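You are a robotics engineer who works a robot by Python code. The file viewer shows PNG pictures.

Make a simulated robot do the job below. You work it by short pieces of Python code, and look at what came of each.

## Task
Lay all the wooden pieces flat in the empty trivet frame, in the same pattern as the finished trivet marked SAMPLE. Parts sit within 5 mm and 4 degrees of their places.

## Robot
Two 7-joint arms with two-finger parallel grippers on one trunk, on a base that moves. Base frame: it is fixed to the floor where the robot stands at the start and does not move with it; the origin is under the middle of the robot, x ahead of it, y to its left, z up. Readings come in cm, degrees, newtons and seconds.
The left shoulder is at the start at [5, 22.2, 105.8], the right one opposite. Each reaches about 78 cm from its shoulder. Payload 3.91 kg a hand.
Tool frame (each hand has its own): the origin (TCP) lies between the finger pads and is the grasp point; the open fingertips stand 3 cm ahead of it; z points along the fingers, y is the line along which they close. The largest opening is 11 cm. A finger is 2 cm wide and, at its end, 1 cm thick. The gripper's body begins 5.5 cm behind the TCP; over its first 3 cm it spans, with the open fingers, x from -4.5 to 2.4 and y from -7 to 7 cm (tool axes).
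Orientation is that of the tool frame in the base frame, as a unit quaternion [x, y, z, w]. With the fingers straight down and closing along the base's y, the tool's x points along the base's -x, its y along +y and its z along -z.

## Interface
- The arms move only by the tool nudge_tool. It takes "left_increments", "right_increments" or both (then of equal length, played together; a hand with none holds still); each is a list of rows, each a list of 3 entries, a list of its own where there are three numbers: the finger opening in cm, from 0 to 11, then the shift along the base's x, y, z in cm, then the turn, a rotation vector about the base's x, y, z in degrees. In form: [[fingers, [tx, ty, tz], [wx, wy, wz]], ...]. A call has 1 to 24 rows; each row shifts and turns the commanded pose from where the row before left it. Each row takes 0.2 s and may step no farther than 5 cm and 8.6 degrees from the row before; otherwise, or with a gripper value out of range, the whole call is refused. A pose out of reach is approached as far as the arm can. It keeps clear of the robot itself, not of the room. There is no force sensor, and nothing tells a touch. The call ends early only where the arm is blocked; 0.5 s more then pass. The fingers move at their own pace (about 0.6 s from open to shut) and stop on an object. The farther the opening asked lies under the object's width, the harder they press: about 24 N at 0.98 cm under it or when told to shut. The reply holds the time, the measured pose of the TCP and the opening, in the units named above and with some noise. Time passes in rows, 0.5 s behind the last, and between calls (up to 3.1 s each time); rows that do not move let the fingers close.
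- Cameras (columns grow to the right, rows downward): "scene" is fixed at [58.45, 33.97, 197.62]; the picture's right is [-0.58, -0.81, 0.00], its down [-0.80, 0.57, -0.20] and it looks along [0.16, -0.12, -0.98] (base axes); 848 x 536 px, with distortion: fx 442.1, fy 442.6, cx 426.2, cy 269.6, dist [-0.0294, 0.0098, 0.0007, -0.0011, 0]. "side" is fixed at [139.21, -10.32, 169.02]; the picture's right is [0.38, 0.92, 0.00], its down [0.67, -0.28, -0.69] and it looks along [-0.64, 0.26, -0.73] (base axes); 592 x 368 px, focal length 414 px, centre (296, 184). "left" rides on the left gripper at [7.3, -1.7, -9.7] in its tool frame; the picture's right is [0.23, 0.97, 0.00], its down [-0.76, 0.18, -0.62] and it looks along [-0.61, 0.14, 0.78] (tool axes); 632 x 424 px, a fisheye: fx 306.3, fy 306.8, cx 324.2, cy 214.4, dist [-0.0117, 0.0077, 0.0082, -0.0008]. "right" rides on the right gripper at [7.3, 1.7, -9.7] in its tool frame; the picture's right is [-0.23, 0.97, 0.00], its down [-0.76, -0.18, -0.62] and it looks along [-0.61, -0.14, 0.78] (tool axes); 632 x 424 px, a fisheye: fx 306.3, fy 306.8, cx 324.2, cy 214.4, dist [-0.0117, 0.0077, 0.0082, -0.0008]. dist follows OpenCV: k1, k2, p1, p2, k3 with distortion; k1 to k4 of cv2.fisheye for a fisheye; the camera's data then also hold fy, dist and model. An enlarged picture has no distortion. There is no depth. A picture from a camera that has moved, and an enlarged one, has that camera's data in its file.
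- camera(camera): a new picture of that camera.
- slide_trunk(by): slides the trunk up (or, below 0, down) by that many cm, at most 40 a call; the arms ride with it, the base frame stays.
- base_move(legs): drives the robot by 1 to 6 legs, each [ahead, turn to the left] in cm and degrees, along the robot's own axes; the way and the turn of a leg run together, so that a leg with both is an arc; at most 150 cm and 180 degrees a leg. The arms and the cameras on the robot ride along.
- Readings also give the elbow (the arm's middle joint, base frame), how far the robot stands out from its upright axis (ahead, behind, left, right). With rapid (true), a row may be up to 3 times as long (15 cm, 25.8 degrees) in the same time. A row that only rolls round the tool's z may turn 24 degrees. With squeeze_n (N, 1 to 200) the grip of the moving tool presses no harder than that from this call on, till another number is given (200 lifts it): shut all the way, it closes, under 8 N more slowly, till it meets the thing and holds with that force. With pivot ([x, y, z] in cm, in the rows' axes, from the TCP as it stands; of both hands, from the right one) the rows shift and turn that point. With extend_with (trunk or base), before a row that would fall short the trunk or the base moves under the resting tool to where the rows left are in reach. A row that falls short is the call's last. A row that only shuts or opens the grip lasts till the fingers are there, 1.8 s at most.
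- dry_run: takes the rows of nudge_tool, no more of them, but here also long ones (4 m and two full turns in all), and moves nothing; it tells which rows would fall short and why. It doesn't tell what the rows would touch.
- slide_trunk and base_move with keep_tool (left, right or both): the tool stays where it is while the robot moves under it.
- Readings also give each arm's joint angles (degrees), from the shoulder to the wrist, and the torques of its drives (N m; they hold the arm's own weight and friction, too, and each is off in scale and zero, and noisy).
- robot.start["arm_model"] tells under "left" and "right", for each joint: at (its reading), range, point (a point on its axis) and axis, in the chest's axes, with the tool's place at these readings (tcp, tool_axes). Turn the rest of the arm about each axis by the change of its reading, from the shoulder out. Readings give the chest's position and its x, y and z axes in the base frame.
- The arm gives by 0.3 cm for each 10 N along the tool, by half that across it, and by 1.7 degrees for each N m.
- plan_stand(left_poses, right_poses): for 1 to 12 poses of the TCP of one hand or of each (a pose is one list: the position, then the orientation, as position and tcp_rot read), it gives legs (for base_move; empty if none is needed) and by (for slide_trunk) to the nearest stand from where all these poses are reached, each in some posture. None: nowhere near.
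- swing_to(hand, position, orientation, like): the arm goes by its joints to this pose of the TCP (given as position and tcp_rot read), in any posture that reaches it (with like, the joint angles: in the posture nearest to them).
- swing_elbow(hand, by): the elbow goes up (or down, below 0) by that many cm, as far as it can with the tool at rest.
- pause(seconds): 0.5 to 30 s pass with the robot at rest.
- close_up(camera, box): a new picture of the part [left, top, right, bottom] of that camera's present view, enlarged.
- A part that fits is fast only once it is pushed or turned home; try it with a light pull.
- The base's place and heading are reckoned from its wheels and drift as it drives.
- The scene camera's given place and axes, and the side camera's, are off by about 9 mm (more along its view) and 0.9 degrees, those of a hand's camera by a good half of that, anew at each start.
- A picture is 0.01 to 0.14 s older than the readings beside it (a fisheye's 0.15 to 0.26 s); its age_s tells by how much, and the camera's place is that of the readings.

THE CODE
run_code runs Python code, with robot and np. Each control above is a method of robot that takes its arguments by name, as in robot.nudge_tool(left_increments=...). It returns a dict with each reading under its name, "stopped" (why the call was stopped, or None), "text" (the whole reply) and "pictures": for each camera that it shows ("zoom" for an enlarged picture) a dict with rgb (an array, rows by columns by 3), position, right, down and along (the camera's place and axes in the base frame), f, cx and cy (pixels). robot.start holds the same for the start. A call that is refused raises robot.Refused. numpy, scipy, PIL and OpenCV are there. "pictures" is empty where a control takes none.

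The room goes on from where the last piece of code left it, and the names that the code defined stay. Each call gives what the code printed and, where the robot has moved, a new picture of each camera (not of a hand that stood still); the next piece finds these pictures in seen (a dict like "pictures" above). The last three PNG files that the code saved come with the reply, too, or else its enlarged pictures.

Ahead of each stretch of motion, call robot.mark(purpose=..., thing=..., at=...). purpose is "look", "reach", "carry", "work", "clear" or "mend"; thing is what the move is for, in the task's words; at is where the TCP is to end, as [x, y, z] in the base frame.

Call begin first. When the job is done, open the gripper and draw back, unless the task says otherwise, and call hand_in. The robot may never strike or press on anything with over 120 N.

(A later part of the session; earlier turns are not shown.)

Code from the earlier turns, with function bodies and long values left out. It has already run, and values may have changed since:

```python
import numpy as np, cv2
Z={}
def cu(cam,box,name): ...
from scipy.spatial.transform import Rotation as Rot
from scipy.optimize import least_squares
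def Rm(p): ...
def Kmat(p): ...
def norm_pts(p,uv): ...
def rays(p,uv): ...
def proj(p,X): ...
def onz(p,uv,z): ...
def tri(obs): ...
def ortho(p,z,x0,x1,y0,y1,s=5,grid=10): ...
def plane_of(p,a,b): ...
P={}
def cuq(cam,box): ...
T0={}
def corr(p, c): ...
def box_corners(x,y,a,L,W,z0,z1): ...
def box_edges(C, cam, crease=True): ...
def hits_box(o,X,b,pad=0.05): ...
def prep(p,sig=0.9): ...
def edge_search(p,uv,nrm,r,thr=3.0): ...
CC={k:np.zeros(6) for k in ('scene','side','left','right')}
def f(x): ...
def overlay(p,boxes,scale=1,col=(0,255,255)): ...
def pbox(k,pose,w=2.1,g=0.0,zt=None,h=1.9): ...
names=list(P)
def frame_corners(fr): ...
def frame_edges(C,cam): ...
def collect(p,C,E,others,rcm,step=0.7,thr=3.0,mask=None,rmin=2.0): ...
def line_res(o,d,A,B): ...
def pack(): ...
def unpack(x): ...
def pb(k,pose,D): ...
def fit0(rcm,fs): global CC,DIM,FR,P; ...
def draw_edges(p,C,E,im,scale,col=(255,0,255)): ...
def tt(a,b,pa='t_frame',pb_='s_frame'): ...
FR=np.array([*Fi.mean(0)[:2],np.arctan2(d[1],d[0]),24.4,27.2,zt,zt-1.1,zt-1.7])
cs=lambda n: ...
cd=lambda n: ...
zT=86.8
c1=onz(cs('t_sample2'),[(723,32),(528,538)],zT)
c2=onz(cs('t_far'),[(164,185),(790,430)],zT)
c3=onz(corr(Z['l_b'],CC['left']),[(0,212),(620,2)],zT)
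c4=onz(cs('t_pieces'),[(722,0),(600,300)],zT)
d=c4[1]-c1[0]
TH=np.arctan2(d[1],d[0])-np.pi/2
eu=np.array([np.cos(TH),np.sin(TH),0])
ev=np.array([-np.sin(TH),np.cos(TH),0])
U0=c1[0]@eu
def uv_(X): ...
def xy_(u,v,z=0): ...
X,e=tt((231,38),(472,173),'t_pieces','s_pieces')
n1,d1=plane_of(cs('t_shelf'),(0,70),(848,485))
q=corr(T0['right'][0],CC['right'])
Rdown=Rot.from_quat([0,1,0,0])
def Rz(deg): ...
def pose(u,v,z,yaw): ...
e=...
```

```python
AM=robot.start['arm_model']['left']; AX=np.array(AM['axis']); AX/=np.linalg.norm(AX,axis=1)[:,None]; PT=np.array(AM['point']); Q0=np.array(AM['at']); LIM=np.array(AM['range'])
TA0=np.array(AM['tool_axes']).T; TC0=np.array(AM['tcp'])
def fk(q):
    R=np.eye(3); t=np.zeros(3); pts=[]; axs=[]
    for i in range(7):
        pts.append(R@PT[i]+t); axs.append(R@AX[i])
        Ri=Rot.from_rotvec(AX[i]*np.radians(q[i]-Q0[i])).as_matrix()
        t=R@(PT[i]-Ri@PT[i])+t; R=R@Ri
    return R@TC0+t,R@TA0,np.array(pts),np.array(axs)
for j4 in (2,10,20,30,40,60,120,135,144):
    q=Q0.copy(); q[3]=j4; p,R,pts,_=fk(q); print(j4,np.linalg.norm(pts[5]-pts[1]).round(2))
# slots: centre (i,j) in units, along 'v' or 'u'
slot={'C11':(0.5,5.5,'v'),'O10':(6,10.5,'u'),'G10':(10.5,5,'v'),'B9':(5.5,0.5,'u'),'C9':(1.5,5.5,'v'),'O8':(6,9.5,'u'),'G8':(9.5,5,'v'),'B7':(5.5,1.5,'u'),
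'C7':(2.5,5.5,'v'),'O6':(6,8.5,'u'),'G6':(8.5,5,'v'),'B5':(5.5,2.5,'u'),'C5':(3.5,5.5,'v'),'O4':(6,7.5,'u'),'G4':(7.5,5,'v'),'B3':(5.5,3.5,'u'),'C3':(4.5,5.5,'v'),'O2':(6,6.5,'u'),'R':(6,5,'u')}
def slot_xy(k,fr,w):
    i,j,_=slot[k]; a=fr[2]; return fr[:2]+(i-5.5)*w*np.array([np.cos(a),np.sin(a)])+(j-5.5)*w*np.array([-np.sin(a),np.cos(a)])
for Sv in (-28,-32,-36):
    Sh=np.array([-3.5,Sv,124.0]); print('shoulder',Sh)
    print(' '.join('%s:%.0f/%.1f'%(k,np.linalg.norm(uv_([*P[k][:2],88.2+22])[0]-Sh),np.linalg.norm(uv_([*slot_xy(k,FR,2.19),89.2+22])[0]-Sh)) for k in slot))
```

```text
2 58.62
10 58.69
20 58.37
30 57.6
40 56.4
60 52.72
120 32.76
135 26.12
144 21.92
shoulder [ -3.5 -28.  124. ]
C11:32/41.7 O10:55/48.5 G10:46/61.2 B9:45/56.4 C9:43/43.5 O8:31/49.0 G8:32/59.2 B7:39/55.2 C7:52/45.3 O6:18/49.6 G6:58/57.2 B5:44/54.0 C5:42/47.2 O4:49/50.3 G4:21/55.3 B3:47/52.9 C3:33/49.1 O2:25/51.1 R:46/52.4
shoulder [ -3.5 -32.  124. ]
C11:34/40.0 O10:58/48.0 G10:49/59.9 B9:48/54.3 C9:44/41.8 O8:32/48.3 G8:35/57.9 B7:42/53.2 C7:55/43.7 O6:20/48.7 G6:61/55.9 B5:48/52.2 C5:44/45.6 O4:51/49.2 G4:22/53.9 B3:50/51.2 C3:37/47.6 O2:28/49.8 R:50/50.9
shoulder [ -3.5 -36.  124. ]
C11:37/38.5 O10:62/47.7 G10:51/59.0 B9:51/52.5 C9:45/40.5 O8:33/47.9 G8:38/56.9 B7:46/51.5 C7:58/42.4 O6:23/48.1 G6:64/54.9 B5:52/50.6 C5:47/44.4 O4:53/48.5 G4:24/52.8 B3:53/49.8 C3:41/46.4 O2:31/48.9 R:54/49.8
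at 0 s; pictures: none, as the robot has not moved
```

```python
robot.mark(purpose='reach',thing='wooden pieces',at=[48.8,-13.4,108.6])
r=robot.base_move(legs=[[10,-35]]); print(r['text'])
if r['stopped'] is None:
    robot.mark(purpose='reach',thing='wooden pieces',at=[48.8,-13.4,126.6])
    r=robot.slide_trunk(by=18); print(r['text'])
```

```text
clock: 2.2
left_position: [48.6, -13.49, 108.56]
left_tcp_rot: [0.303, 0.953, 0.0, 0.0]
left_width: 11.0
left_joint angles: [108.9, 35.5, -71.1, 101.0, 112.9, -115.2, 73.3]
left_joint torques: [10.56, -0.98, 4.97, -0.93, 0.08, -0.07, 0.04]
left_elbow: [54.92, 11.46, 114.69]
right_position: [30.93, -37.3, 113.47]
right_tcp_rot: [0.302, 0.953, 0.001, 0.0]
right_width: 11.01
right_joint angles: [122.0, 37.6, -79.6, 95.8, -59.0, 115.2, -112.3]
right_joint torques: [9.72, -1.72, 5.11, -2.21, -0.07, 0.07, 0.02]
right_elbow: [8.42, -49.62, 119.05]
trunk travel left (down, up): [-30.0, 18.2]
robot x, y, heading: [9.68, -2.87, -35.2]
stands out: [42.4, 29.3, 44.8, 45.4]
chest position: [9.45, -2.92, 105.81]
chest axes: [[0.8182, -0.5749, 0.0002], [0.5749, 0.8182, -0.0003], [0.0, 0.0004, 1.0]]
clock: 4.9
left_position: [48.53, -13.5, 126.55]
left_tcp_rot: [0.303, 0.953, 0.001, 0.0]
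left_width: 11.0
left_joint angles: [109.1, 35.5, -71.2, 101.0, 113.0, -115.1, 73.3]
left_joint torques: [11.45, -2.14, 4.72, -1.03, 0.19, -0.31, 0.01]
left_elbow: [55.1, 11.61, 132.81]
right_position: [30.89, -37.36, 131.35]
right_tcp_rot: [0.302, 0.953, 0.002, -0.001]
right_width: 11.01
right_joint angles: [122.1, 37.6, -79.7, 95.7, -58.9, 115.2, -112.3]
right_joint torques: [10.38, -1.83, 5.45, -2.28, 0.04, 0.12, -0.05]
right_elbow: [8.0, -49.89, 137.22]
trunk travel left (down, up): [-48.0, 0.2]
robot x, y, heading: [9.7, -2.88, -35.2]
stands out: [42.4, 29.3, 44.8, 45.5]
chest position: [9.72, -3.02, 123.69]
chest axes: [[0.8179, -0.5754, -0.0001], [0.5754, 0.8179, 0.0], [0.0001, 0.0, 1.0]]
at 5 s; pictures: scene, right, left, side
```

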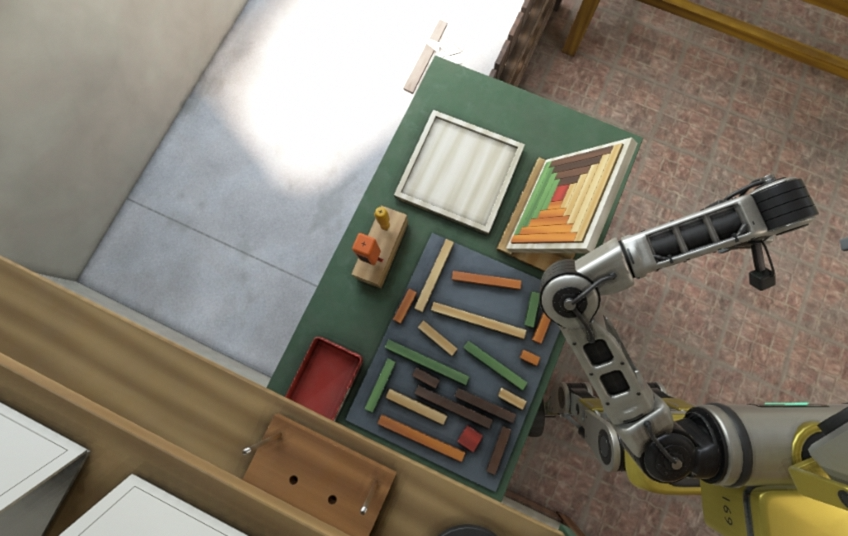

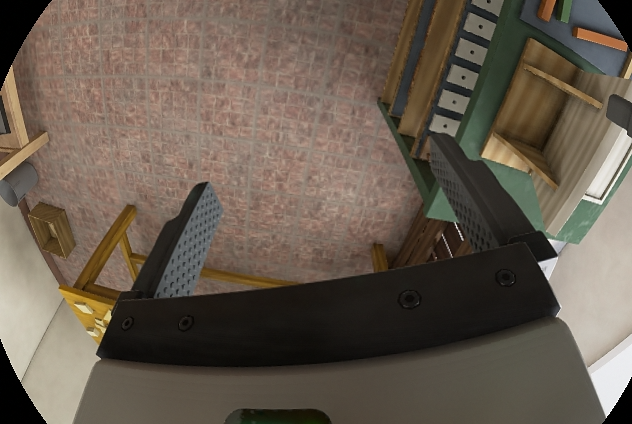

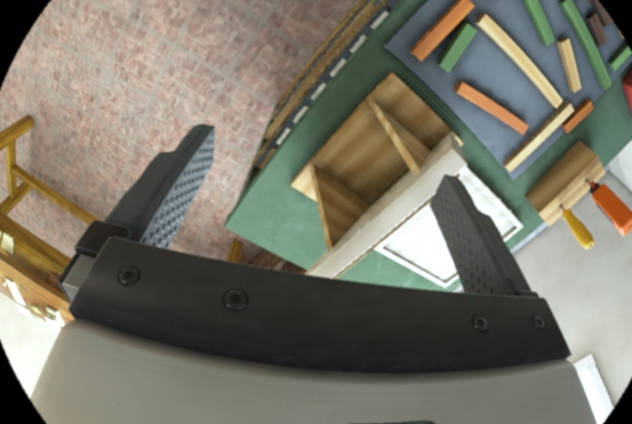

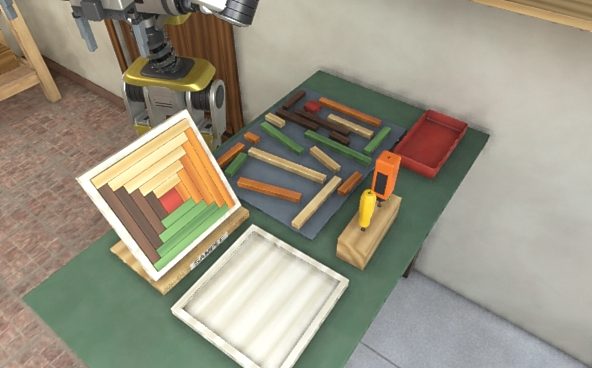

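```python
R1=r
cu('scene',[505,360,705,510],'t_legs2')
cu('side',[105,30,255,150],'s_hip2')
cu('right',[330,0,560,230],'r_rack')
```

```text
t_legs2 (540, 848, 3) {'position': array([ 58.45,  33.97, 197.62]), 'right': array([-0.58, -0.81,  0.  ]), 'down': array([-0.8 ,  0.57, -0.2 ]), 'along': array([ 0.16, -0.12, -0.98]), 'f': 1554.3, 'cx': -214.1, 'cy': -318.3, 'age_s': 0.036}
s_hip2 (368, 592, 3) {'position': array([139.21, -10.32, 169.02]), 'right': array([0.38, 0.92, 0.  ]), 'down': array([ 0.67, -0.28, -0.69]), 'along': array([-0.64,  0.26, -0.73]), 'f': 1268.7, 'cx': 651.7, 'cy': 472.3, 'age_s': 0.033}
r_rack (632, 632, 3) {'position': array([ 25.9 , -31.58, 141.04]), 'right': array([0.75, 0.67, 0.  ]), 'down': array([ 0.52, -0.59,  0.62]), 'along': array([ 0.41, -0.46, -0.78]), 'f': 515.5, 'cx': -9.8, 'cy': 590.5, 'age_s': 0.224}
at 5 s; pictures: t_legs2.png, s_hip2.png, r_rack.png
```

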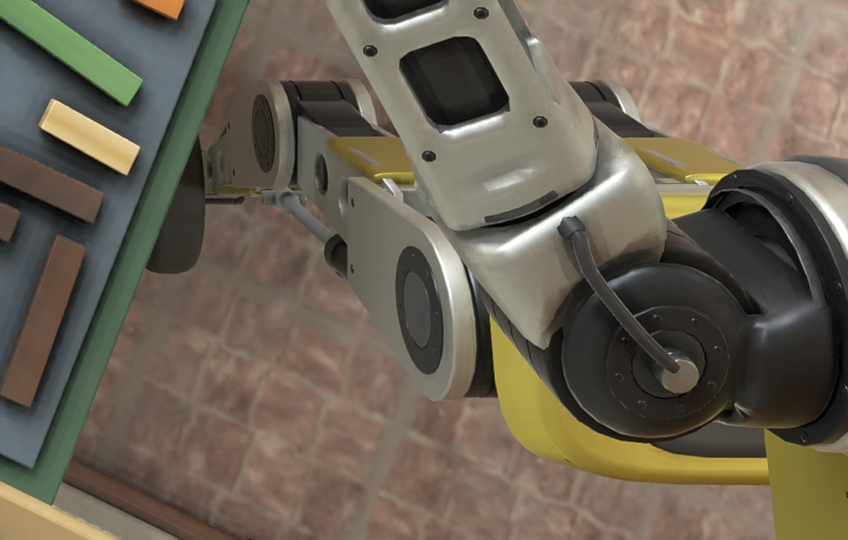

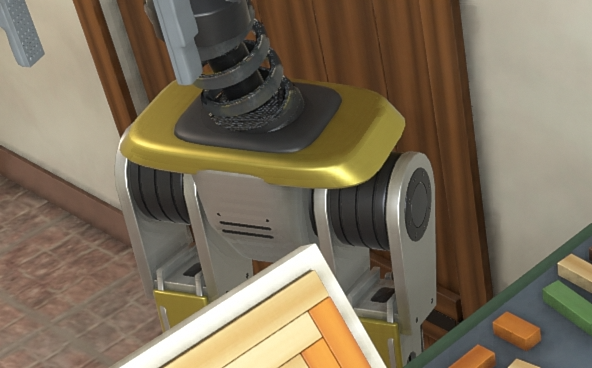

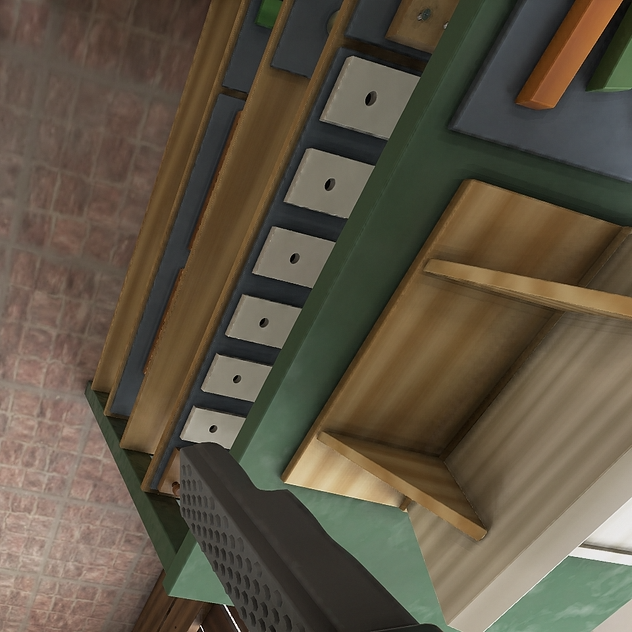

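```python
def rob(X,r):
    x,y,h=r['robot x, y, heading']; return Rz(-h).apply(np.array(X).reshape(-1,3)-[x,y,0])
X,e=tt((420,310),(420,205),'t_legs2','s_hip2'); print('hip centre',rob(X,R1),e,uv_(X))
for z in (45,50,55): print('knee centre',z,rob(onz(cs('t_legs2'),[(264,133),(270,80),(362,80)],z),R1))
for z in (8,10,14): print('wheel',z,rob(onz(cs('t_legs2'),[(146,268),(200,265),(170,273),(200,140)],z),R1))
print('plate',rob(onz(cd('s_hip2'),[(330,186),(403,135),(125,145)],101),R1))
q=Z['r_rack']
print('rack foot',uv_(onz(q,[(87,385)],0)),'top corner',uv_(onz(q,[(168,593),(450,40)],86.8)))
print(uv_([9.7,-2.88,0]))
# rack shelves: heights if flush
for uvp in [(92,390),(105,415),(122,447),(143,490)]:
    d=rays(q,[uvp])[0]; t=(-76.0-ev@q['position'])/(ev@d); print(uv_(q['position']+t*d))
```

```text
hip centre [[-2.6  16.78 85.82]] [0.15 0.15] [[-18.73   1.95  85.82]]
knee centre 45 [[ 5.53 15.11 45.  ]
 [10.42 14.28 45.  ]
 [10.48  5.53 45.  ]]
knee centre 50 [[ 5.95 16.51 50.  ]
 [10.68 15.71 50.  ]
 [10.74  7.25 50.  ]]
knee centre 55 [[ 6.38 17.92 55.  ]
 [10.94 17.14 55.  ]
 [11.    8.97 55.  ]]
wheel 8 [[-12.8   19.15   8.  ]
 [-12.42  12.89   8.  ]
 [-13.33  16.4    8.  ]
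 [  1.55  12.25   8.  ]]
wheel 10 [[-12.47  19.56  10.  ]
 [-12.09  13.37  10.  ]
 [-12.99  16.84  10.  ]
 [  1.73  12.74  10.  ]]
wheel 14 [[-11.81  20.38  14.  ]
 [-11.44  14.32  14.  ]
 [-12.32  17.72  14.  ]
 [  2.09  13.7   14.  ]]
plate [[ 16.82  17.15 101.  ]
 [  7.14  20.76 101.  ]
 [ 14.44  -4.82 101.  ]]
rack foot [[  0.16 -76.51   0.  ]] top corner [[ -1.3  -78.08  86.8 ]
 [ -2.22 -25.73  86.8 ]]
[[-32.91  -7.38   0.  ]]
[[  0.46 -76.     5.63]]
[[  0.65 -76.    23.63]]
[[  0.93 -76.    41.7 ]]
[[  0.84 -76.    60.25]]
at 5 s; pictures: none, as the robot has not moved
```

```python
SH=np.array([5,22.22,0.])
def ik_sw(p,R,sw,branch=0):
    # p,R in chest frame. sw: swivel deg, 0 = elbow up, + = elbow to the left (outer) side
    W=p-19.0*R[:,2]; d=np.linalg.norm(W-SH)
    if d>D4[0] or d<D4[-1]: return None
    j4=np.interp(-d,-D4,J4S); q=Q0.copy(); q[3]=j4; _,_,pts,axs=fk(q)
    n0=(pts[5]-SH); n0/=np.linalg.norm(n0); e0=np.cross(axs[3],n0); 
    if e0@(pts[3]-SH)<0: e0=-e0
    e0/=np.linalg.norm(e0)
    n=(W-SH)/d; up=np.array([0,0,1.])-n[2]*n; up/=np.linalg.norm(up); lf=np.cross(up,n); e=np.cos(np.radians(sw))*up+np.sin(np.radians(sw))*lf
    Rs=np.c_[n,e,np.cross(n,e)]@np.c_[n0,e0,np.cross(n0,e0)].T
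    ua=-(Rs@AX[2]); j2=np.degrees(np.arcsin(np.clip(ua[1],-1,1))); j1=np.degrees(np.arctan2(ua[0],-ua[2]))
    if branch: j2=180-j2; j1-=180
    if j1<-120: j1+=360
    q[0],q[1]=j1,j2
    R12=Rot.from_rotvec(AX[0]*np.radians(j1-Q0[0]))*Rot.from_rotvec(AX[1]*np.radians(j2-Q0[1]))
    q[2]=(Q0[2]+np.degrees((R12.inv()*Rot.from_matrix(Rs)).as_rotvec()@AX[2])+180)%360-180
    _,Rt,pts,axs=fk(q); fa=-axs[4]; z=R[:,2]
    j6=-np.degrees(np.arccos(np.clip(fa@z,-1,1))); q[5]=j6; _,Rt,_,_=fk(q)
    a=Rt[:,2]-(Rt[:,2]@fa)*fa; b=z-(z@fa)*fa; q[4]=(q[4]+np.degrees(np.arctan2(np.cross(a,b)@axs[4],a@b))+180)%360-180
    _,Rt,_,axs=fk(q); q[6]=(q[6]+np.degrees(np.arctan2(np.cross(Rt[:,0],R[:,0])@axs[6],Rt[:,0]@R[:,0]))+180)%360-180
    return q
J4S=np.arange(8,144.1,2); D4=[]
for j4 in J4S:
    q=Q0.copy(); q[3]=j4; D4.append(np.linalg.norm(fk(q)[2][5]-SH))
D4=np.array(D4)
for sw in (40,60,70,80,90): print(sw,ik_sw(TC0,TA0,sw))
def margin(q): return np.min(np.minimum(q-LIM[:,0],LIM[:,1]-q)[[0,1,2,4,5]])
for h,su in ((10,-4.9),(20,-3.6),(30,-2.8)):
    print('h',h)
    Rc=Rz(-h); base=np.array([su,-32,123.7])-Rc.apply(SH)
    for k in slot:
        s=k.ljust(4)
        for X in (uv_([*P[k][:2],91.2])[0],uv_([*slot_xy(k,FR,2.19),92.2])[0]):
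            p=Rc.inv().apply(X-base); t=''
            for sw in range(-120,121,15):
                q=ik_sw(p,Rdown.as_matrix(),sw)
                t+='x' if q is None else ('#' if margin(q)>8 else ('+' if margin(q)>0 else '.'))
            s+='  '+t[:8]+'|'+t[8:]
        print(s)
```

```text
40 [ 157.66   24.6  -136.29  101.02  146.75  -80.24   44.93]
60 [ 143.68   33.63 -116.36  101.02  133.25  -90.33   56.93]
70 [ 135.     36.31 -104.87  101.02  127.31  -96.31   62.  ]
80 [ 125.62   37.48  -92.71  101.02  121.83 -102.76   66.5 ]
90 [ 116.09   37.03  -80.43  101.02  116.72 -109.59   70.49]
h 10
C11   ######++|......###  ........|...+#####
O10   xxxxxxxx|xxxxxxxxx  .....+..|...+#####
G10   #######+|.....####  xxxxxxxx|xxxxxxxxx
B9    ########|.#....###  ........|...######
C9    #++###..|....#####  ........|...+#####
O8    ....++..|.....####  .....+..|...+#####
G8    ########|.+.....##  xxxxxxxx|xxxxxxxxx
B7    ########|.......##  ........|...######
C7    ######+.|...+#####  ........|...+#####
O6    xxxxxxxx|xxxxxxxxx  ........|...+#####
G6    xxxxxxxx|xxxxxxxxx  +...++..|...######
B5    ########|.......##  ........|...######
C5    ######++|.....####  ........|...+#####
O4    ######+.|....#####  ........|...+#####
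G4    ...+#++.|..+...+##  ........|...######
B3    #######+|.....####  ........|...######
C3    ########|.......+#  ........|...+#####
O2    ########|#......+#  ........|...######
R     #######+|......+##  ........|...######
h 20
C11   ########|.#....+##  ........|...+#####
O10   ####+...|.+#######  +..++#..|...+#####
G10   ########|.++...###  xxxxxxxx|xxxxxxxxx
B9    ########|.......##  ........|...######
C9    ######+.|.....####  ........|...+#####
O8    ...+##+.|......###  +...+#..|...+#####
G8    ########|.......+#  ######..|...######
B7    ########|.......+#  ........|...######
C7    #######+|..+..####  ........|...+#####
O6    xxxxxxxx|xxxxxxxxx  ....++..|...+#####
G6    xxxxxxxx|xxxxxxxxx  +++++#..|...######
B5    #######.|.......+#  ........|...######
C5    ########|.++...###  ........|...+#####
O4    ######+.|....#####  .....+..|...+#####
G4    .+###+++|+#.....+#  +...++..|...######
B3    #######+|.++...###  ........|...+#####
C3    #######+|.......+#  ........|...+#####
O2    ########|.......+#  .....+..|...+#####
R     #######+|.......##  .....+..|...+#####
h 30
C11   ########|.+.....##  ........|....#####
O10   ##+....+|.....+###  #++###..|....#####
G10   ########|......+##  xxxxxxxx|xxxxxxxxx
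B9    ########|.......+#  .....+..|...######
C9    ######++|.....####  ........|....#####
O8    ++####++|..+...+##  ++++##..|....#####
G8    ########|.......+#  ######..|...######
B7    #######.|.......+#  .....+..|...+#####
C7    #######+|......+##  ........|....#####
O6    xxxxxxxx|xxxxxxxxx  ++++##..|....#####
G6    xxxxxxxx|xxxxxxxxx  ######..|...######
B5    ######..|.......+#  .....+..|...+#####
C5    ########|.+....+##  .....+..|....#####
O4    #######+|.....####  +++++#..|...+#####
G4    xxxxxxxx|xxxxxxxxx  #+++##..|...+#####
B3    #######+|......+##  ....++..|...+#####
C3    #######.|.......+#  .....+..|...+#####
O2    #######+|.......+#  ++.++#..|...+#####
R     #######.|.......+#  +...+#..|...+#####
at 5 s; pictures: none, as the robot has not moved
```

```python
off={'O6':(0,5),'G4':(0.5,2.8),'G6':(0,-5),'O10':(-4,0)}
for h,su in ((0,-6),(10,-4.7),(20,-3.4)):
    print('h',h)
    Rc=Rz(-h); base=np.array([su,-31.5,123.7])-Rc.apply(SH)
    for k in slot:
        s=k.ljust(4)
        X=uv_([*P[k][:2],91.2])[0]+[*off.get(k,(0,0)),0]
        p=Rc.inv().apply(X-base)
        for br in (0,1):
            t=''
            for sw in range(0,181,15):
                q=ik_sw(p,Rdown.as_matrix(),sw,br)
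                t+='x' if q is None else ('#' if margin(q)>8 else ('+' if margin(q)>0 else '.'))
            s+='  '+t[:6]+'|'+t[6:]
        q=ik_sw(p,Rdown.as_matrix(),90,0); q1=ik_sw(p,Rdown.as_matrix(),90,1)
        print(s,None if q is None else (q[:6].round(0),q1[:3].round(0)))
```

```text
h 0
C11   .....#|###+...  .+###.|....... (array([ -5.,  77., -13., 113.,  71., -78.]), array([175., 103., 167.]))
O10   ...###|#######  ......|....... (array([ 33.,  74., -38.,  35.,  86., -77.]), array([213., 106., 142.]))
G10   ....##|#####++  .+++..|....... (array([ 38.,  74., -48.,  72.,  81., -77.]), array([218., 106., 132.]))
B9    .....#|####+++  .####.|....... (array([-27.,  76.,  18.,  75.,  80., -77.]), array([ 153.,  104., -162.]))
C9    ....##|####++.  ......|....... (array([ 66.,  57., -81.,  85.,  78., -78.]), array([-114.,  123.,   99.]))
O8    ....+#|###+...  ..++..|....... (array([ 49.,  71., -70., 118.,  69., -79.]), array([229., 109., 110.]))
G8    .++...|+##+...  .#####|#+++... (array([-59.,  65.,  43., 113.,  71., -78.]), array([ 121.,  115., -137.]))
B7    .#....|+###+..  .#####|####... (array([-59.,  65.,  48.,  94.,  76., -78.]), array([ 121.,  115., -132.]))
C7    ...###|#######  ......|....... (array([ 49.,  70., -56.,  42.,  85., -77.]), array([229., 110., 124.]))
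O6    +++...|.##+...  ######|++..... (array([-68.,  55.,  40., 139.,  57., -80.]), array([ 112.,  125., -140.]))
G6    ..+###|#######  ......|....... (array([ 70.,  47., -77.,  15.,  88., -77.]), array([-110.,  133.,  103.]))
B5    ......|+###+++  .#####|####+.. (array([-63.,  61.,  56.,  79.,  79., -78.]), array([ 117.,  119., -124.]))
C5    ....+#|####++.  .##+..|....... (array([ 36.,  74., -49.,  85.,  78., -78.]), array([216., 106., 131.]))
O4    ...+##|#######  ......|....... (array([ 67.,  55., -78.,  60.,  82., -77.]), array([-113.,  125.,  102.]))
G4    ......|###+...  .#####|....... (array([-55.,  68.,  26., 137.,  59., -80.]), array([ 125.,  112., -154.]))
B3    ....##|#####++  .++...|....... (array([ 35.,  74., -44.,  66.,  81., -77.]), array([215., 106., 136.]))
C3    .+....|.##+...  .#####|##+.... (array([-69.,  54.,  55., 109.,  72., -78.]), array([ 111.,  126., -125.]))
O2    ##....|.##+...  ######|##..... (array([-70.,  52.,  48., 130.,  63., -79.]), array([ 110.,  128., -132.]))
R     .++...|#####++  .+####|++++... (array([-46.,  71.,  39.,  70.,  81., -77.]), array([ 134.,  109., -141.]))
h 10
C11   ......|###+...  .#####|....... (array([-47.,  72.,  29., 115.,  70., -78.]), array([ 133.,  108., -151.]))
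O10   ...+##|#######  .++...|....... (array([-20.,  76.,  16.,  39.,  85., -77.]), array([ 160.,  104., -164.]))
G10   .....#|####+++  .+###.|....... (array([-11.,  77.,   1.,  75.,  80., -77.]), array([ 169.,  103., -179.]))
B9    .#....|####+++  .#####|###+... (array([-55.,  67.,  47.,  78.,  79., -78.]), array([ 125.,  113., -133.]))
C9    ....##|####+..  .+++..|....... (array([ 54.,  68., -68.,  88.,  77., -78.]), array([234., 112., 112.]))
O8    .....#|###+...  .+###.|....... (array([ 11.,  77., -32., 121.,  68., -79.]), array([191., 103., 148.]))
G8    .+....|.##+...  .#####|##+.... (array([-69.,  54.,  53., 115.,  70., -78.]), array([ 111.,  126., -127.]))
B7    ......|.##++..  .#####|###+... (array([-68.,  54.,  58.,  96.,  76., -78.]), array([ 112.,  126., -122.]))
C7    ....##|#######  ......|....... (array([  9.,  77., -15.,  46.,  84., -77.]), array([189., 103., 165.]))
O6    #+....|.+#+...  ######|#...... (array([-73.,  42.,  46., 141.,  56., -80.]), array([ 107.,  138., -134.]))
G6    ...###|#######  ......|....... (array([ 59.,  64., -65.,  30.,  86., -77.]), array([239., 116., 115.]))
B5    ......|.###+++  .#####|###+++. (array([-70.,  50.,  64.,  80.,  79., -78.]), array([ 110.,  130., -116.]))
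C5    .....#|####+..  .####.|....... (array([-13.,  77.,   2.,  88.,  77., -78.]), array([ 167.,  103., -178.]))
O4    ....##|######+  ......|....... (array([ 56.,  66., -67.,  65.,  82., -77.]), array([236., 114., 113.]))
G4    +++...|.##+...  +#####|+++.... (array([-67.,  57.,  39., 139.,  58., -80.]), array([ 113.,  123., -141.]))
B3    .....#|#####++  .+###.|....... (array([-16.,  77.,   7.,  69.,  81., -77.]), array([ 164.,  103., -173.]))
C3    ......|.+#+...  .#####|#+..... (array([-73.,  42.,  61., 110.,  72., -78.]), array([ 107.,  138., -119.]))
O2    #.....|.+#+...  ######|+...... (array([-74.,  39.,  53., 132.,  63., -79.]), array([ 106.,  141., -127.]))
R     ......|+####++  .+####|####+.. (array([-63.,  61.,  56.,  72.,  80., -77.]), array([ 117.,  119., -124.]))
h 20
C11   .#+...|+##+...  .#####|##+.... (array([-64.,  61.,  46., 118.,  69., -79.]), array([ 116.,  119., -134.]))
O10   .....+|#######  .+####|####+.. (array([-53.,  68.,  50.,  43.,  85., -77.]), array([ 127.,  112., -130.]))
G10   .++...|####+++  .#####|++++... (array([-49.,  70.,  41.,  78.,  79., -78.]), array([ 131.,  110., -139.]))
B9    ......|.###+++  .#####|####+.. (array([-67.,  56.,  60.,  80.,  79., -78.]), array([ 113.,  124., -120.]))
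C9    .....#|####+..  .###+.|....... (array([ 24.,  76., -38.,  92.,  77., -78.]), array([204., 104., 142.]))
O8    ......|###+...  .#####|....... (array([-38.,  74.,  16., 123.,  67., -79.]), array([ 142.,  106., -164.]))
G8    ......|.+#+...  .#####|#+..... (array([-73.,  42.,  59., 116.,  70., -78.]), array([ 107.,  138., -121.]))
B7    ......|.+#++..  .#####|#++.... (array([-73.,  42.,  64.,  97.,  75., -78.]), array([ 107.,  138., -116.]))
C7    .++..#|#######  .+###+|++#.... (array([-40.,  73.,  35.,  50.,  84., -77.]), array([ 140.,  107., -145.]))
O6    +.....|.+#+...  #####+|....... (array([-76.,  28.,  49., 142.,  55., -80.]), array([ 104.,  152., -131.]))
G6    ...###|#######  ......|....... (array([ 30.,  75., -35.,  38.,  85., -77.]), array([210., 105., 145.]))
B5    ......|.+##+++  .#####|+++.... (array([-74.,  38.,  69.,  81.,  79., -78.]), array([ 106.,  142., -111.]))
C5    .++...|####+..  .#####|++++... (array([-50.,  70.,  39.,  91.,  77., -78.]), array([ 130.,  110., -141.]))
O4    ....##|#####++  .+++..|....... (array([ 28.,  75., -38.,  69.,  81., -77.]), array([208., 105., 142.]))
G4    #+....|.+#+...  ######|#+..... (array([-73.,  44.,  45., 141.,  56., -80.]), array([ 107.,  136., -135.]))
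B3    .+....|#####++  .+####|###+... (array([-51.,  69.,  44.,  72.,  80., -77.]), array([ 129.,  111., -136.]))
C3    ......|.+#+...  .###++|....... (array([-76.,  30.,  65., 111.,  71., -78.]), array([ 104.,  150., -115.]))
O2    ......|.+#+...  ####++|....... (array([-76.,  26.,  57., 133.,  62., -79.]), array([ 104.,  154., -123.]))
R     ......|.####++  .+####|###+++. (array([-70.,  50.,  65.,  73.,  80., -77.]), array([ 110.,  130., -115.]))
at 5 s; pictures: none, as the robot has not moved
```

```python
def dry_emul(h,su,seq,sv=-31.5):
    Rc=Rz(-h); base=np.array([su,sv,123.7])-Rc.apply(SH)
    hd=R1['robot x, y, heading'][2]; ch=np.array(R1['chest position'])
    cur=np.array(R1['left_position']); cy=0; rows=[]
    for (u,v,z,yaw) in seq:
        p=ch+Rz(hd).apply(Rc.inv().apply(np.array([u,v,z])-base)); y=yaw+h
        rows.append([4.0,(p-cur).round(2).tolist(),[0,0,float(y-cy)]]); cur=p; cy=y
    return robot.dry_run(left_increments=rows)
for h,su in ((0,-6),(10,-4.7),(20,-3.4)):
    r=dry_emul(h,su,[(30,-22,110,0),(21.4,-13,91.2,8),(24,-16,97,8),(31,-47.6,97,-90),(31,-47.6,92,-90),(30,-30,97,-45),(18.6,18.2,96,0),(18.6,18.2,91.2,0),(18.6,18.2,97,0),(43,-36.7,97,0),(43,-36.7,92,0),(6.2,-10,95,0),(6.2,-10,91.2,0),(6.3,-15.7,91.2,0),(42,-45,95,0)])
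    print(h,r['text'],list(r))
```

```text
0 every row is in reach ['stopped', 'text', 'every row is in reach', 'pictures']
10 every row is in reach ['stopped', 'text', 'every row is in reach', 'pictures']
20 every row is in reach ['stopped', 'text', 'every row is in reach', 'pictures']
at 5 s; pictures: scene, side
```

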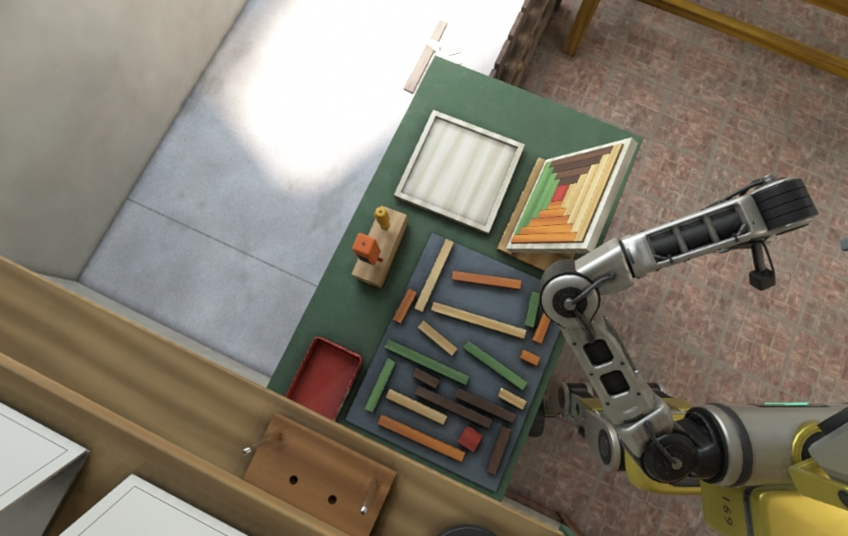

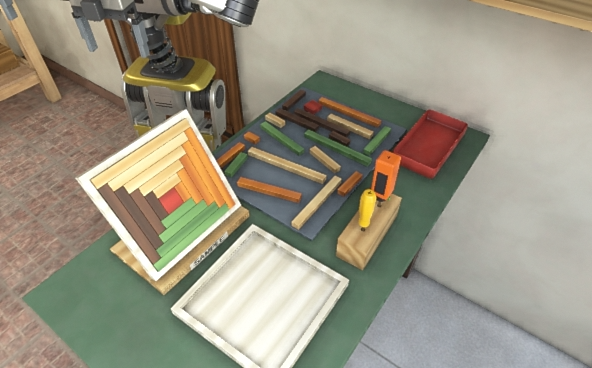

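```python
def sim_legs(s,legs,n=10):
    u,v,h=s; tr=[]
    for a,t in legs:
        for i in range(n):
            hm=np.radians(h+t/n/2); u+=a/n*np.cos(hm); v+=a/n*np.sin(hm); h+=t/n; tr.append((u,v,h))
    return np.array(tr)
x,y,h=R1['robot x, y, heading']; s0=(*uv_([x,y,0])[0,:2],h-np.degrees(TH))
goal=np.array([-16.6-4*np.cos(np.radians(18)),-49.6+4*np.sin(np.radians(18)),-18])
o=least_squares(lambda p: sim_legs(s0,[(p[0],p[1]),(18,p[2])])[-1]-goal,[28,-20,65])
legs=[[round(o.x[0],1),round(o.x[1],1)],[18.0,round(o.x[2],1)]]; print(legs)
tr=sim_legs(s0,legs)
hh=np.radians(-tr[:,2]); sup=np.maximum(10.4*np.abs(np.cos(hh))+15.5*np.sin(hh),7.5*np.abs(np.cos(hh))+21*np.sin(hh))
print(np.c_[tr,tr[:,0]+sup][::2], (tr[:,0]+sup).max())
if (tr[:,0]+sup).max()<-4:
    robot.mark(purpose='reach',thing='wooden pieces',at=xy_(20,-47,126.6).round(1).tolist())
    R2=robot.base_move(legs=[[float(a),float(b)] for a,b in legs]); print(R2['text'])
```

```text
[[np.float64(27.5), np.float64(-33.0)], [18.0, np.float64(80.5)]]
[[-31.84  -9.91 -68.78  -9.55]
 [-30.15 -15.14 -75.38  -7.94]
 [-29.07 -20.53 -81.98  -7.23]
 [-28.62 -26.01 -88.58  -7.44]
 [-28.8  -31.51 -95.18  -7.21]
 [-29.27 -36.03 -90.43  -8.21]
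 [-28.79 -39.59 -74.33  -6.55]
 [-27.35 -42.88 -58.23  -5.54]
 [-25.05 -45.64 -42.13  -5.4 ]
 [-22.07 -47.65 -26.03  -5.93]] -5.361935817055851
clock: 10.4
left_position: [53.42, -30.37, 126.65]
left_tcp_rot: [0.416, 0.909, -0.001, 0.0]
left_width: 11.0
left_joint angles: [109.1, 35.5, -71.2, 100.9, 113.0, -115.2, 73.3]
left_joint torques: [10.89, -1.63, 4.49, -1.2, 0.08, -0.14, 0.02]
left_elbow: [65.54, -7.63, 132.62]
right_position: [30.56, -49.19, 131.41]
right_tcp_rot: [0.416, 0.91, 0.001, 0.001]
right_width: 11.01
right_joint angles: [122.1, 37.6, -79.6, 95.6, -59.0, 115.3, -112.4]
right_joint torques: [9.92, -1.36, 5.18, -1.97, -0.04, 0.03, -0.01]
right_elbow: [5.72, -55.88, 137.47]
trunk travel left (down, up): [-47.9, 0.3]
robot x, y, heading: [18.05, -10.72, -49.5]
stands out: [42.4, 29.3, 44.7, 45.4]
chest position: [18.15, -10.76, 123.58]
chest axes: [[0.6549, -0.7557, 0.0], [0.7557, 0.6549, 0.0], [0.0, 0.0, 1.0]]
stopped in leg 1: the robot was blocked (the scanner: something stands in the base's way); the commanded pose is now the measured one
at 10 s; pictures: scene, right, left, side
```

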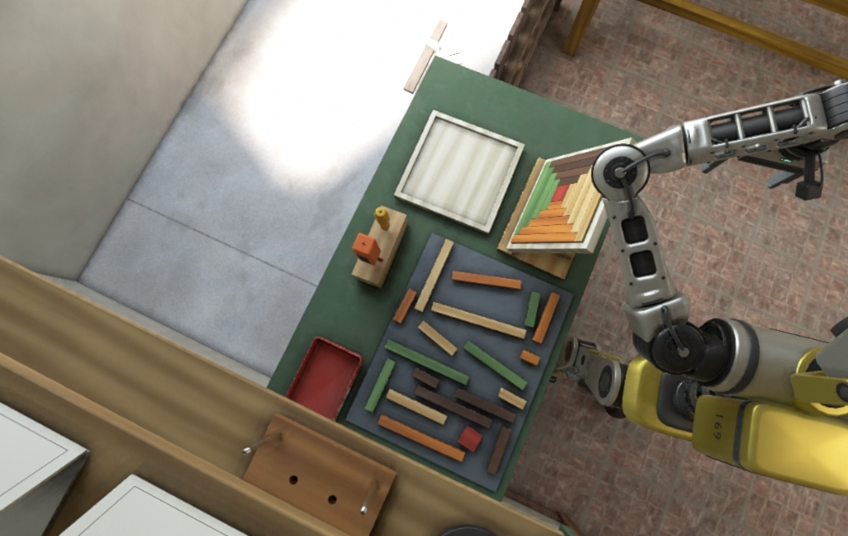

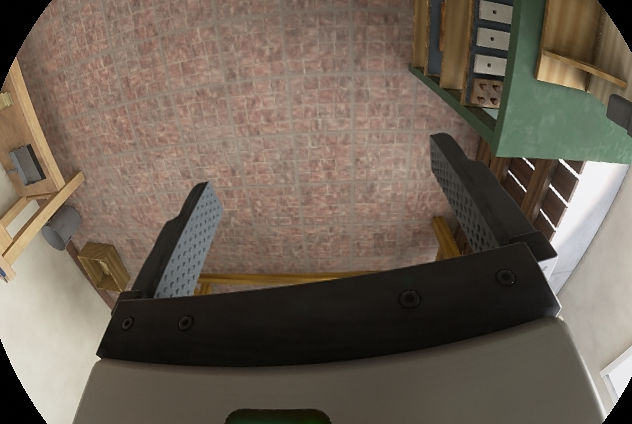

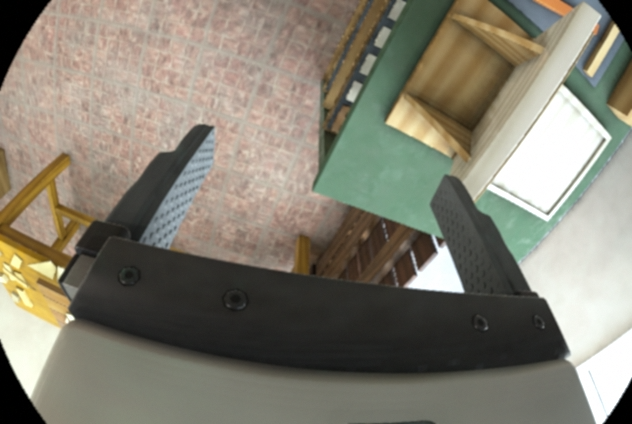

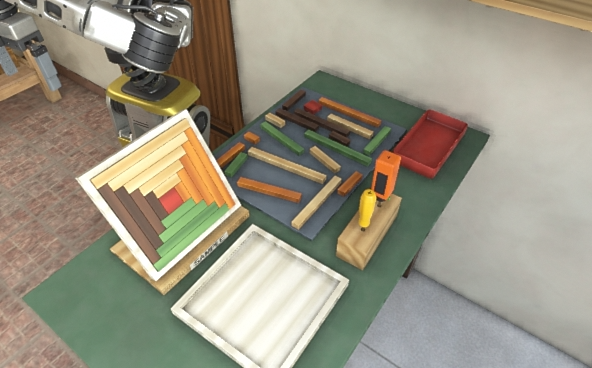

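```python
def state(r):
    x,y,h=r['robot x, y, heading']; return (*uv_([x,y,0])[0,:2],h-np.degrees(TH))
print(state(R2))
def probe(ps,hand='left_poses'):
    r=robot.plan_stand(**{hand:ps})
    if r['legs'] is None: return None
    if not r['legs']: return 'here',r['by']
    e=sim_legs(state(R2),r['legs'])[-1]; sh=e[:2]+Rz(e[2]).apply([5,22.2 if hand=='left_poses' else -22.2,0])[:2]
    return e,sh,r['by']
for v in (-47,-10):
    for u in (42,45,47,49,51,53,56):
        print(u,v,probe([pose(u,v,92,-60)]))
cu('scene',[500,290,700,440],'t_legs3')
```

```text
(np.float64(-29.65423997846709), np.float64(-18.35895940167911), np.float64(-79.78106137390719))
42 -47 (array([-31.69, -49.21, -79.78]), array([ -8.96, -50.19]), -10.0)
45 -47 (array([-31.69, -49.21, -79.78]), array([ -8.96, -50.19]), -10.0)
47 -47 (array([  80.32,  -36.73, -169.78]), array([ 79.34, -59.46]), 0.0)
49 -47 (array([  85.06,  -20.52, -139.78]), array([ 95.57, -40.7 ]), -10.0)
51 -47 (array([  85.06,  -20.52, -139.78]), array([ 95.57, -40.7 ]), 0.0)
53 -47 (array([  83.73,  -13.17, -139.78]), array([ 94.24, -33.35]), 0.0)
56 -47 (array([  83.73,  -13.17, -139.78]), array([ 94.24, -33.35]), 0.0)
42 -10 ('here', -10.0)
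45 -10 ('here', -10.0)
47 -10 ('here', -10.0)
49 -10 (array([ 80.32, -36.73,  10.22]), array([ 81.3 , -13.99]), 0.0)
51 -10 (array([ 85.06, -20.52, -19.78]), array([97.27, -1.33]), -10.0)
53 -10 (array([ 85.06, -20.52, -19.78]), array([97.27, -1.33]), 0.0)
56 -10 (array([ 83.73, -13.17, -19.78]), array([95.95,  6.03]), 0.0)
t_legs3 (540, 848, 3) {'position': array([ 58.45,  33.97, 197.62]), 'right': array([-0.58, -0.81,  0.  ]), 'down': array([-0.8 ,  0.57, -0.2 ]), 'along': array([ 0.16, -0.12, -0.98]), 'f': 1568.8, 'cx': -200.5, 'cy': -72.5, 'age_s': 0.033}
at 10 s; pictures: scene, side, t_legs3.png
```

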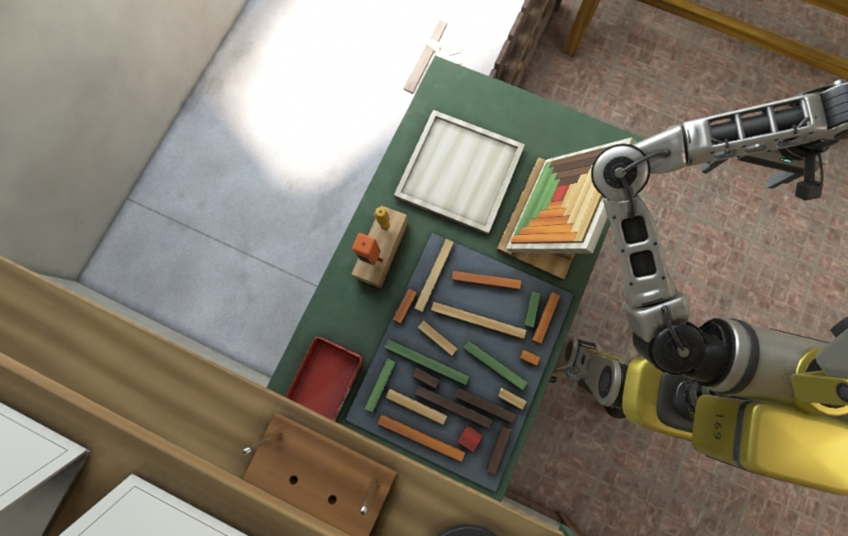

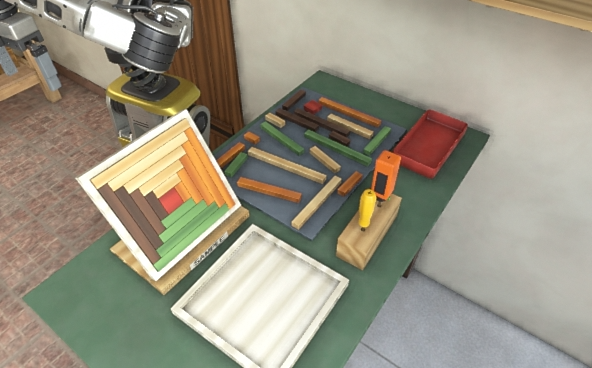

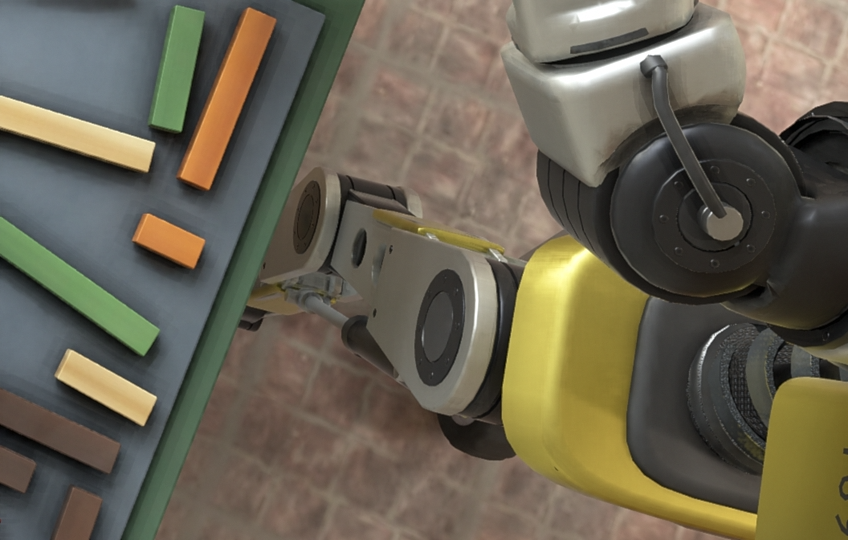

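```python
import time
def probe2(**kw):
    r=robot.plan_stand(**kw)
    if r['legs'] is None: return None
    if not r['legs']: return np.array([*state(R2),r['by']])
    return np.r_[sim_legs(state(R2),r['legs'])[-1],r['by']]
t=time.time()
for hd in (0,-20,-45):
    for bu in (-34,-30,-26,-22,-18):
        b=np.array([bu,-40,0]); L=b+Rz(hd).apply([57,22.2,100]); Rr=b+Rz(hd).apply([57,-22.2,100])
        print(hd,bu,probe2(left_poses=[pose(L[0],L[1],100,hd)],right_poses=[pose(Rr[0],Rr[1],100,hd)]),round(time.time()-t))
```

```text
0 -34 [-31.69 -49.21  10.22   0.  ] 0
0 -30 None 1
0 -26 None 1
0 -22 [ 80.32 -36.73  10.22   0.  ] 1
0 -18 [ 80.32 -36.73  10.22   0.  ] 1
-20 -34 [-31.69 -49.21 -19.78   0.  ] 2
-20 -30 [-31.69 -49.21 -19.78   0.  ] 2
-20 -26 [-31.69 -49.21 -19.78   0.  ] 2
-20 -22 None 2
-20 -18 None 3
-45 -34 [-31.69 -49.21 -49.78   0.  ] 3
-45 -30 [-36.4  -65.31 -49.78   0.  ] 3
-45 -26 [-35.06 -72.69 -49.78   0.  ] 4
-45 -22 [-33.73 -80.07 -49.78   0.  ] 4
-45 -18 [  11.12 -117.69  -49.78    0.  ] 4
at 10 s; pictures: scene, side
```

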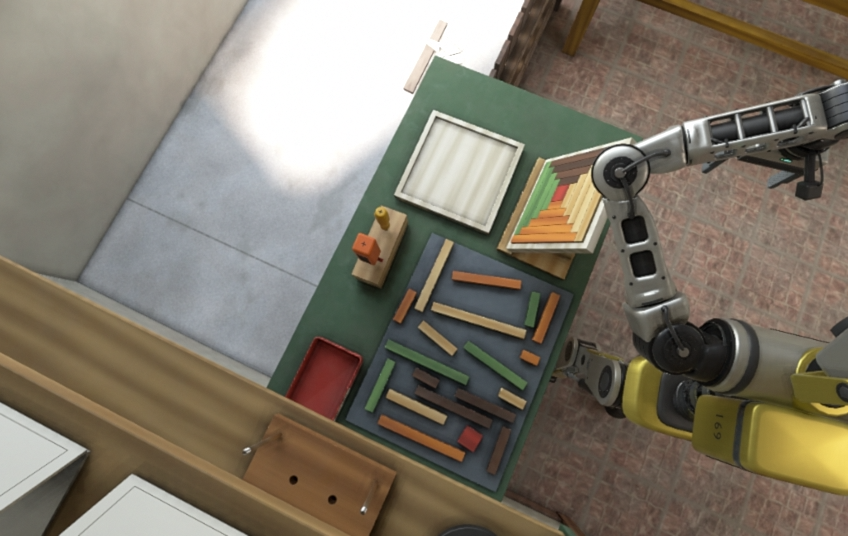

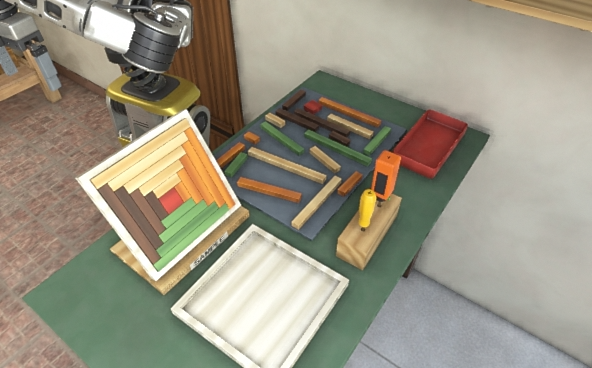

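```python
def table(h,sv,bu=-29.8,zs=123.7,place=False):
    Rc=Rz(-h); su=bu+Rc.apply(SH)[0]; base=np.array([su,sv,zs])-Rc.apply(SH); print('h',h,'shoulder',round(su,1),sv)
    for k in slot:
        s=k.ljust(4)
        X=uv_([*slot_xy(k,FR,2.19),92.2])[0] if place else uv_([*P[k][:2],91.2])[0]+[*off.get(k,(0,0)),0]
        p=Rc.inv().apply(X-base)
        for br in (0,1):
            t=''
            for sw in range(0,360,15):
                q=ik_sw(p,Rdown.as_matrix(),sw,br)
                t+='x' if q is None else ('#' if margin(q)>8 else ('+' if margin(q)>0 else '.'))
            s+='   '+t[:6]+'|'+t[6:12]+'|'+t[12:18]+'|'+t[18:]
        print(s)
table(45,-27);table(60,-29);table(77,-29);table(70,-29,place=True)
```

```text
h 45 shoulder -10.6 -27
C11    .+....|.##+..|...+##|######   .#####|##+...|......|....+#
O10    ......|.+####|#####+|++##..   .+####|######|+.....|...##+
G10    ......|+####+|++####|#####+   .+####|####+.|......|....++
B9     ......|.+##++|+++###|#####+   .#####|#+++++|......|...+##
C9     .....#|#####+|++####|#####+   .+###.|......|......|.....+
O8     ......|###+..|...+##|#####+   .#####|+..+..|......|......
G8     ......|.+#+..|...+##|######   .####+|+.....|......|...+##
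B7     ......|.+#++.|..++##|#####.   .###++|......|......|...###
C7     ......|+#####|######|#####+   .+####|#####+|......|....++
O6     +.....|.+#+..|...+##|######   #####+|......|......|....##
G6     xxxxxx|xxxxxx|xxxxxx|xxxxxx   xxxxxx|xxxxxx|xxxxxx|xxxxxx
B5     ......|.+##+.|..+###|####..   .##+..|......|......|..+###
C5     .+....|+###++|+++###|######   .#####|####+.|......|....+#
O4     ....##|######|######|####+.   .++...|......|......|......
G4     #+....|.+#+..|...+##|######   ######|#+....|......|.....+
B3     ......|+#####|+#####|#####+   .+####|####+.|......|....#+
C3     ......|.+#+..|...+##|#####.   .##+..|......|......|...###
O2     ......|.+#+..|...+##|######   ####+.|......|......|...+##
R      ......|.+##++|+++###|####..   .####+|+.....|+.....|...###
h 60 shoulder -8.1 -29
C11    ......|.+#+..|...+##|######   .####+|+.....|......|...+##
O10    ......|..+###|#+....|+#....   ..+#++|++++++|######|###+..
G10    ......|.+###+|++####|#####.   .+####|#+++++|......|...##+
B9     ......|.+##++|+++#++|+##+..   .##+..|......|......|..+##+
C9     .+....|+###++|+++###|######   .#####|####+.|......|....+#
O8     ......|.##+..|...+##|######   .#####|##+...|......|....+#
G8     ......|.+#+..|...+##|####+.   .#+...|......|......|...###
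B7     ......|..#++.|..++++|###+..   .#+...|......|......|..###+
C7     ......|.+####|###+..|..#...   ..+###|######|#++...|..+...
O6     ......|.+#+..|...+##|#####.   ##+...|......|......|...###
G6     ..++##|######|###+..|..+##.   .....+|######|#++...|...##.
B5     ......|..##++|.+....|.#....   ......|......|......|.#....
C5     ......|.+##++|.++###|#####+   .#####|#+++..|......|...+##
O4     ......|+#####|######|#####+   .+####|####+.|......|....++
G4     ......|.+#+..|...+##|######   ####+.|......|......|...+##
B3     ......|.+###+|++####|####..   .+####|++++++|+.....|...##+
C3     ......|.+#+..|...+++|###+..   .+....|......|......|..###+
O2     ......|.+#+..|...+##|####+.   #+....|......|......|...###
R      ......|..+#++|+++...|......   .++...|......|.+....|......
h 77 shoulder -7.0 -29
C11    ......|.+#+..|...+##|#####.   .#++..|......|......|...###
O10    ......|..++#+|.....#|+.....   ......|......|.+####|###+..
G10    ......|..##++|++++..|.+#...   .+#+..|......|.+....|..#+..
B9     ......|..+#++|++....|.#....   ......|......|..+...|.#....
C9     ......|.+##++|.++###|######   .#####|##+++.|......|...+##
O8     ......|.+#+..|...+##|######   .####+|......|......|...+##
G8     ......|.+#+..|...+++|###...   ......|......|......|..##++
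B7     ......|..#++.|......|.#....   ......|......|......|.#....
C7     ......|..+###|+.....|#+....   ..++..|.....+|+#####|###+..
O6     ......|.+....|...+++|####..   ++....|......|......|...###
G6     ......|.++###|#.....|##+...   ...+##|######|######|####+.
B5     ......|..##+.|.....+|#.....   ......|......|..+###|###...
C5     ......|.+##+.|..+###|####..   .##+..|......|......|...###
O4     ......|.+####|######|#####.   .+####|######|+.....|...##+
G4     ......|.+#+..|...+##|#####.   ##+...|......|......|...###
B3     ......|..+##+|+++...|......   .+++..|......|++....|......
C3     ......|.+++..|......|......   ......|......|......|......
O2     ......|......|...+..|+##...   ......|......|......|..##+.
R      ......|..+#++|......|#.....   ......|......|..+###|###...
h 70 shoulder -7.2 -29
C11    .....#|####+.|..+###|####+.   .####.|......|......|......
O10    .....#|#####+|++####|#####+   .+###.|......|......|.....+
G10    xxxxxx|xxxxxx|xxxxxx|xxxxxx   xxxxxx|xxxxxx|xxxxxx|xxxxxx
B9     xxxxxx|xxxxxx|xxxxxx|xxxxxx   xxxxxx|xxxxxx|xxxxxx|xxxxxx
C9     .....#|####+.|..+###|####+.   .####.|......|......|......
O8     ....+#|######|+#####|#####+   .+##+.|......|......|......
G8     xxxxxx|xxxxxx|xxxxxx|xxxxxx   xxxxxx|xxxxxx|xxxxxx|xxxxxx
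B7     ...###|######|######|####..   ......|......|......|......
C7     .....#|####++|+++###|####+.   .###+.|......|......|.....+
O6     ....##|######|######|####+.   .+#+..|......|......|......
G6     xxxxxx|xxxxxx|xxxxxx|xxxxxx   xxxxxx|xxxxxx|xxxxxx|xxxxxx
B5     ...###|######|######|####..   ......|......|......|......
C5     ....+#|####++|+++###|####+.   .+#+..|......|......|......
O4     ....##|######|######|####+.   .++...|......|......|......
G4     ..+###|######|######|###+..   ......|......|......|......
B3     ...+##|######|######|####+.   ......|......|......|......
C3     ....##|#####+|++####|####+.   .++...|......|......|......
O2     ....##|######|######|####+.   ......|......|......|......
R      ...+##|######|######|####+.   ......|......|......|......
at 10 s; pictures: none, as the robot has not moved
```

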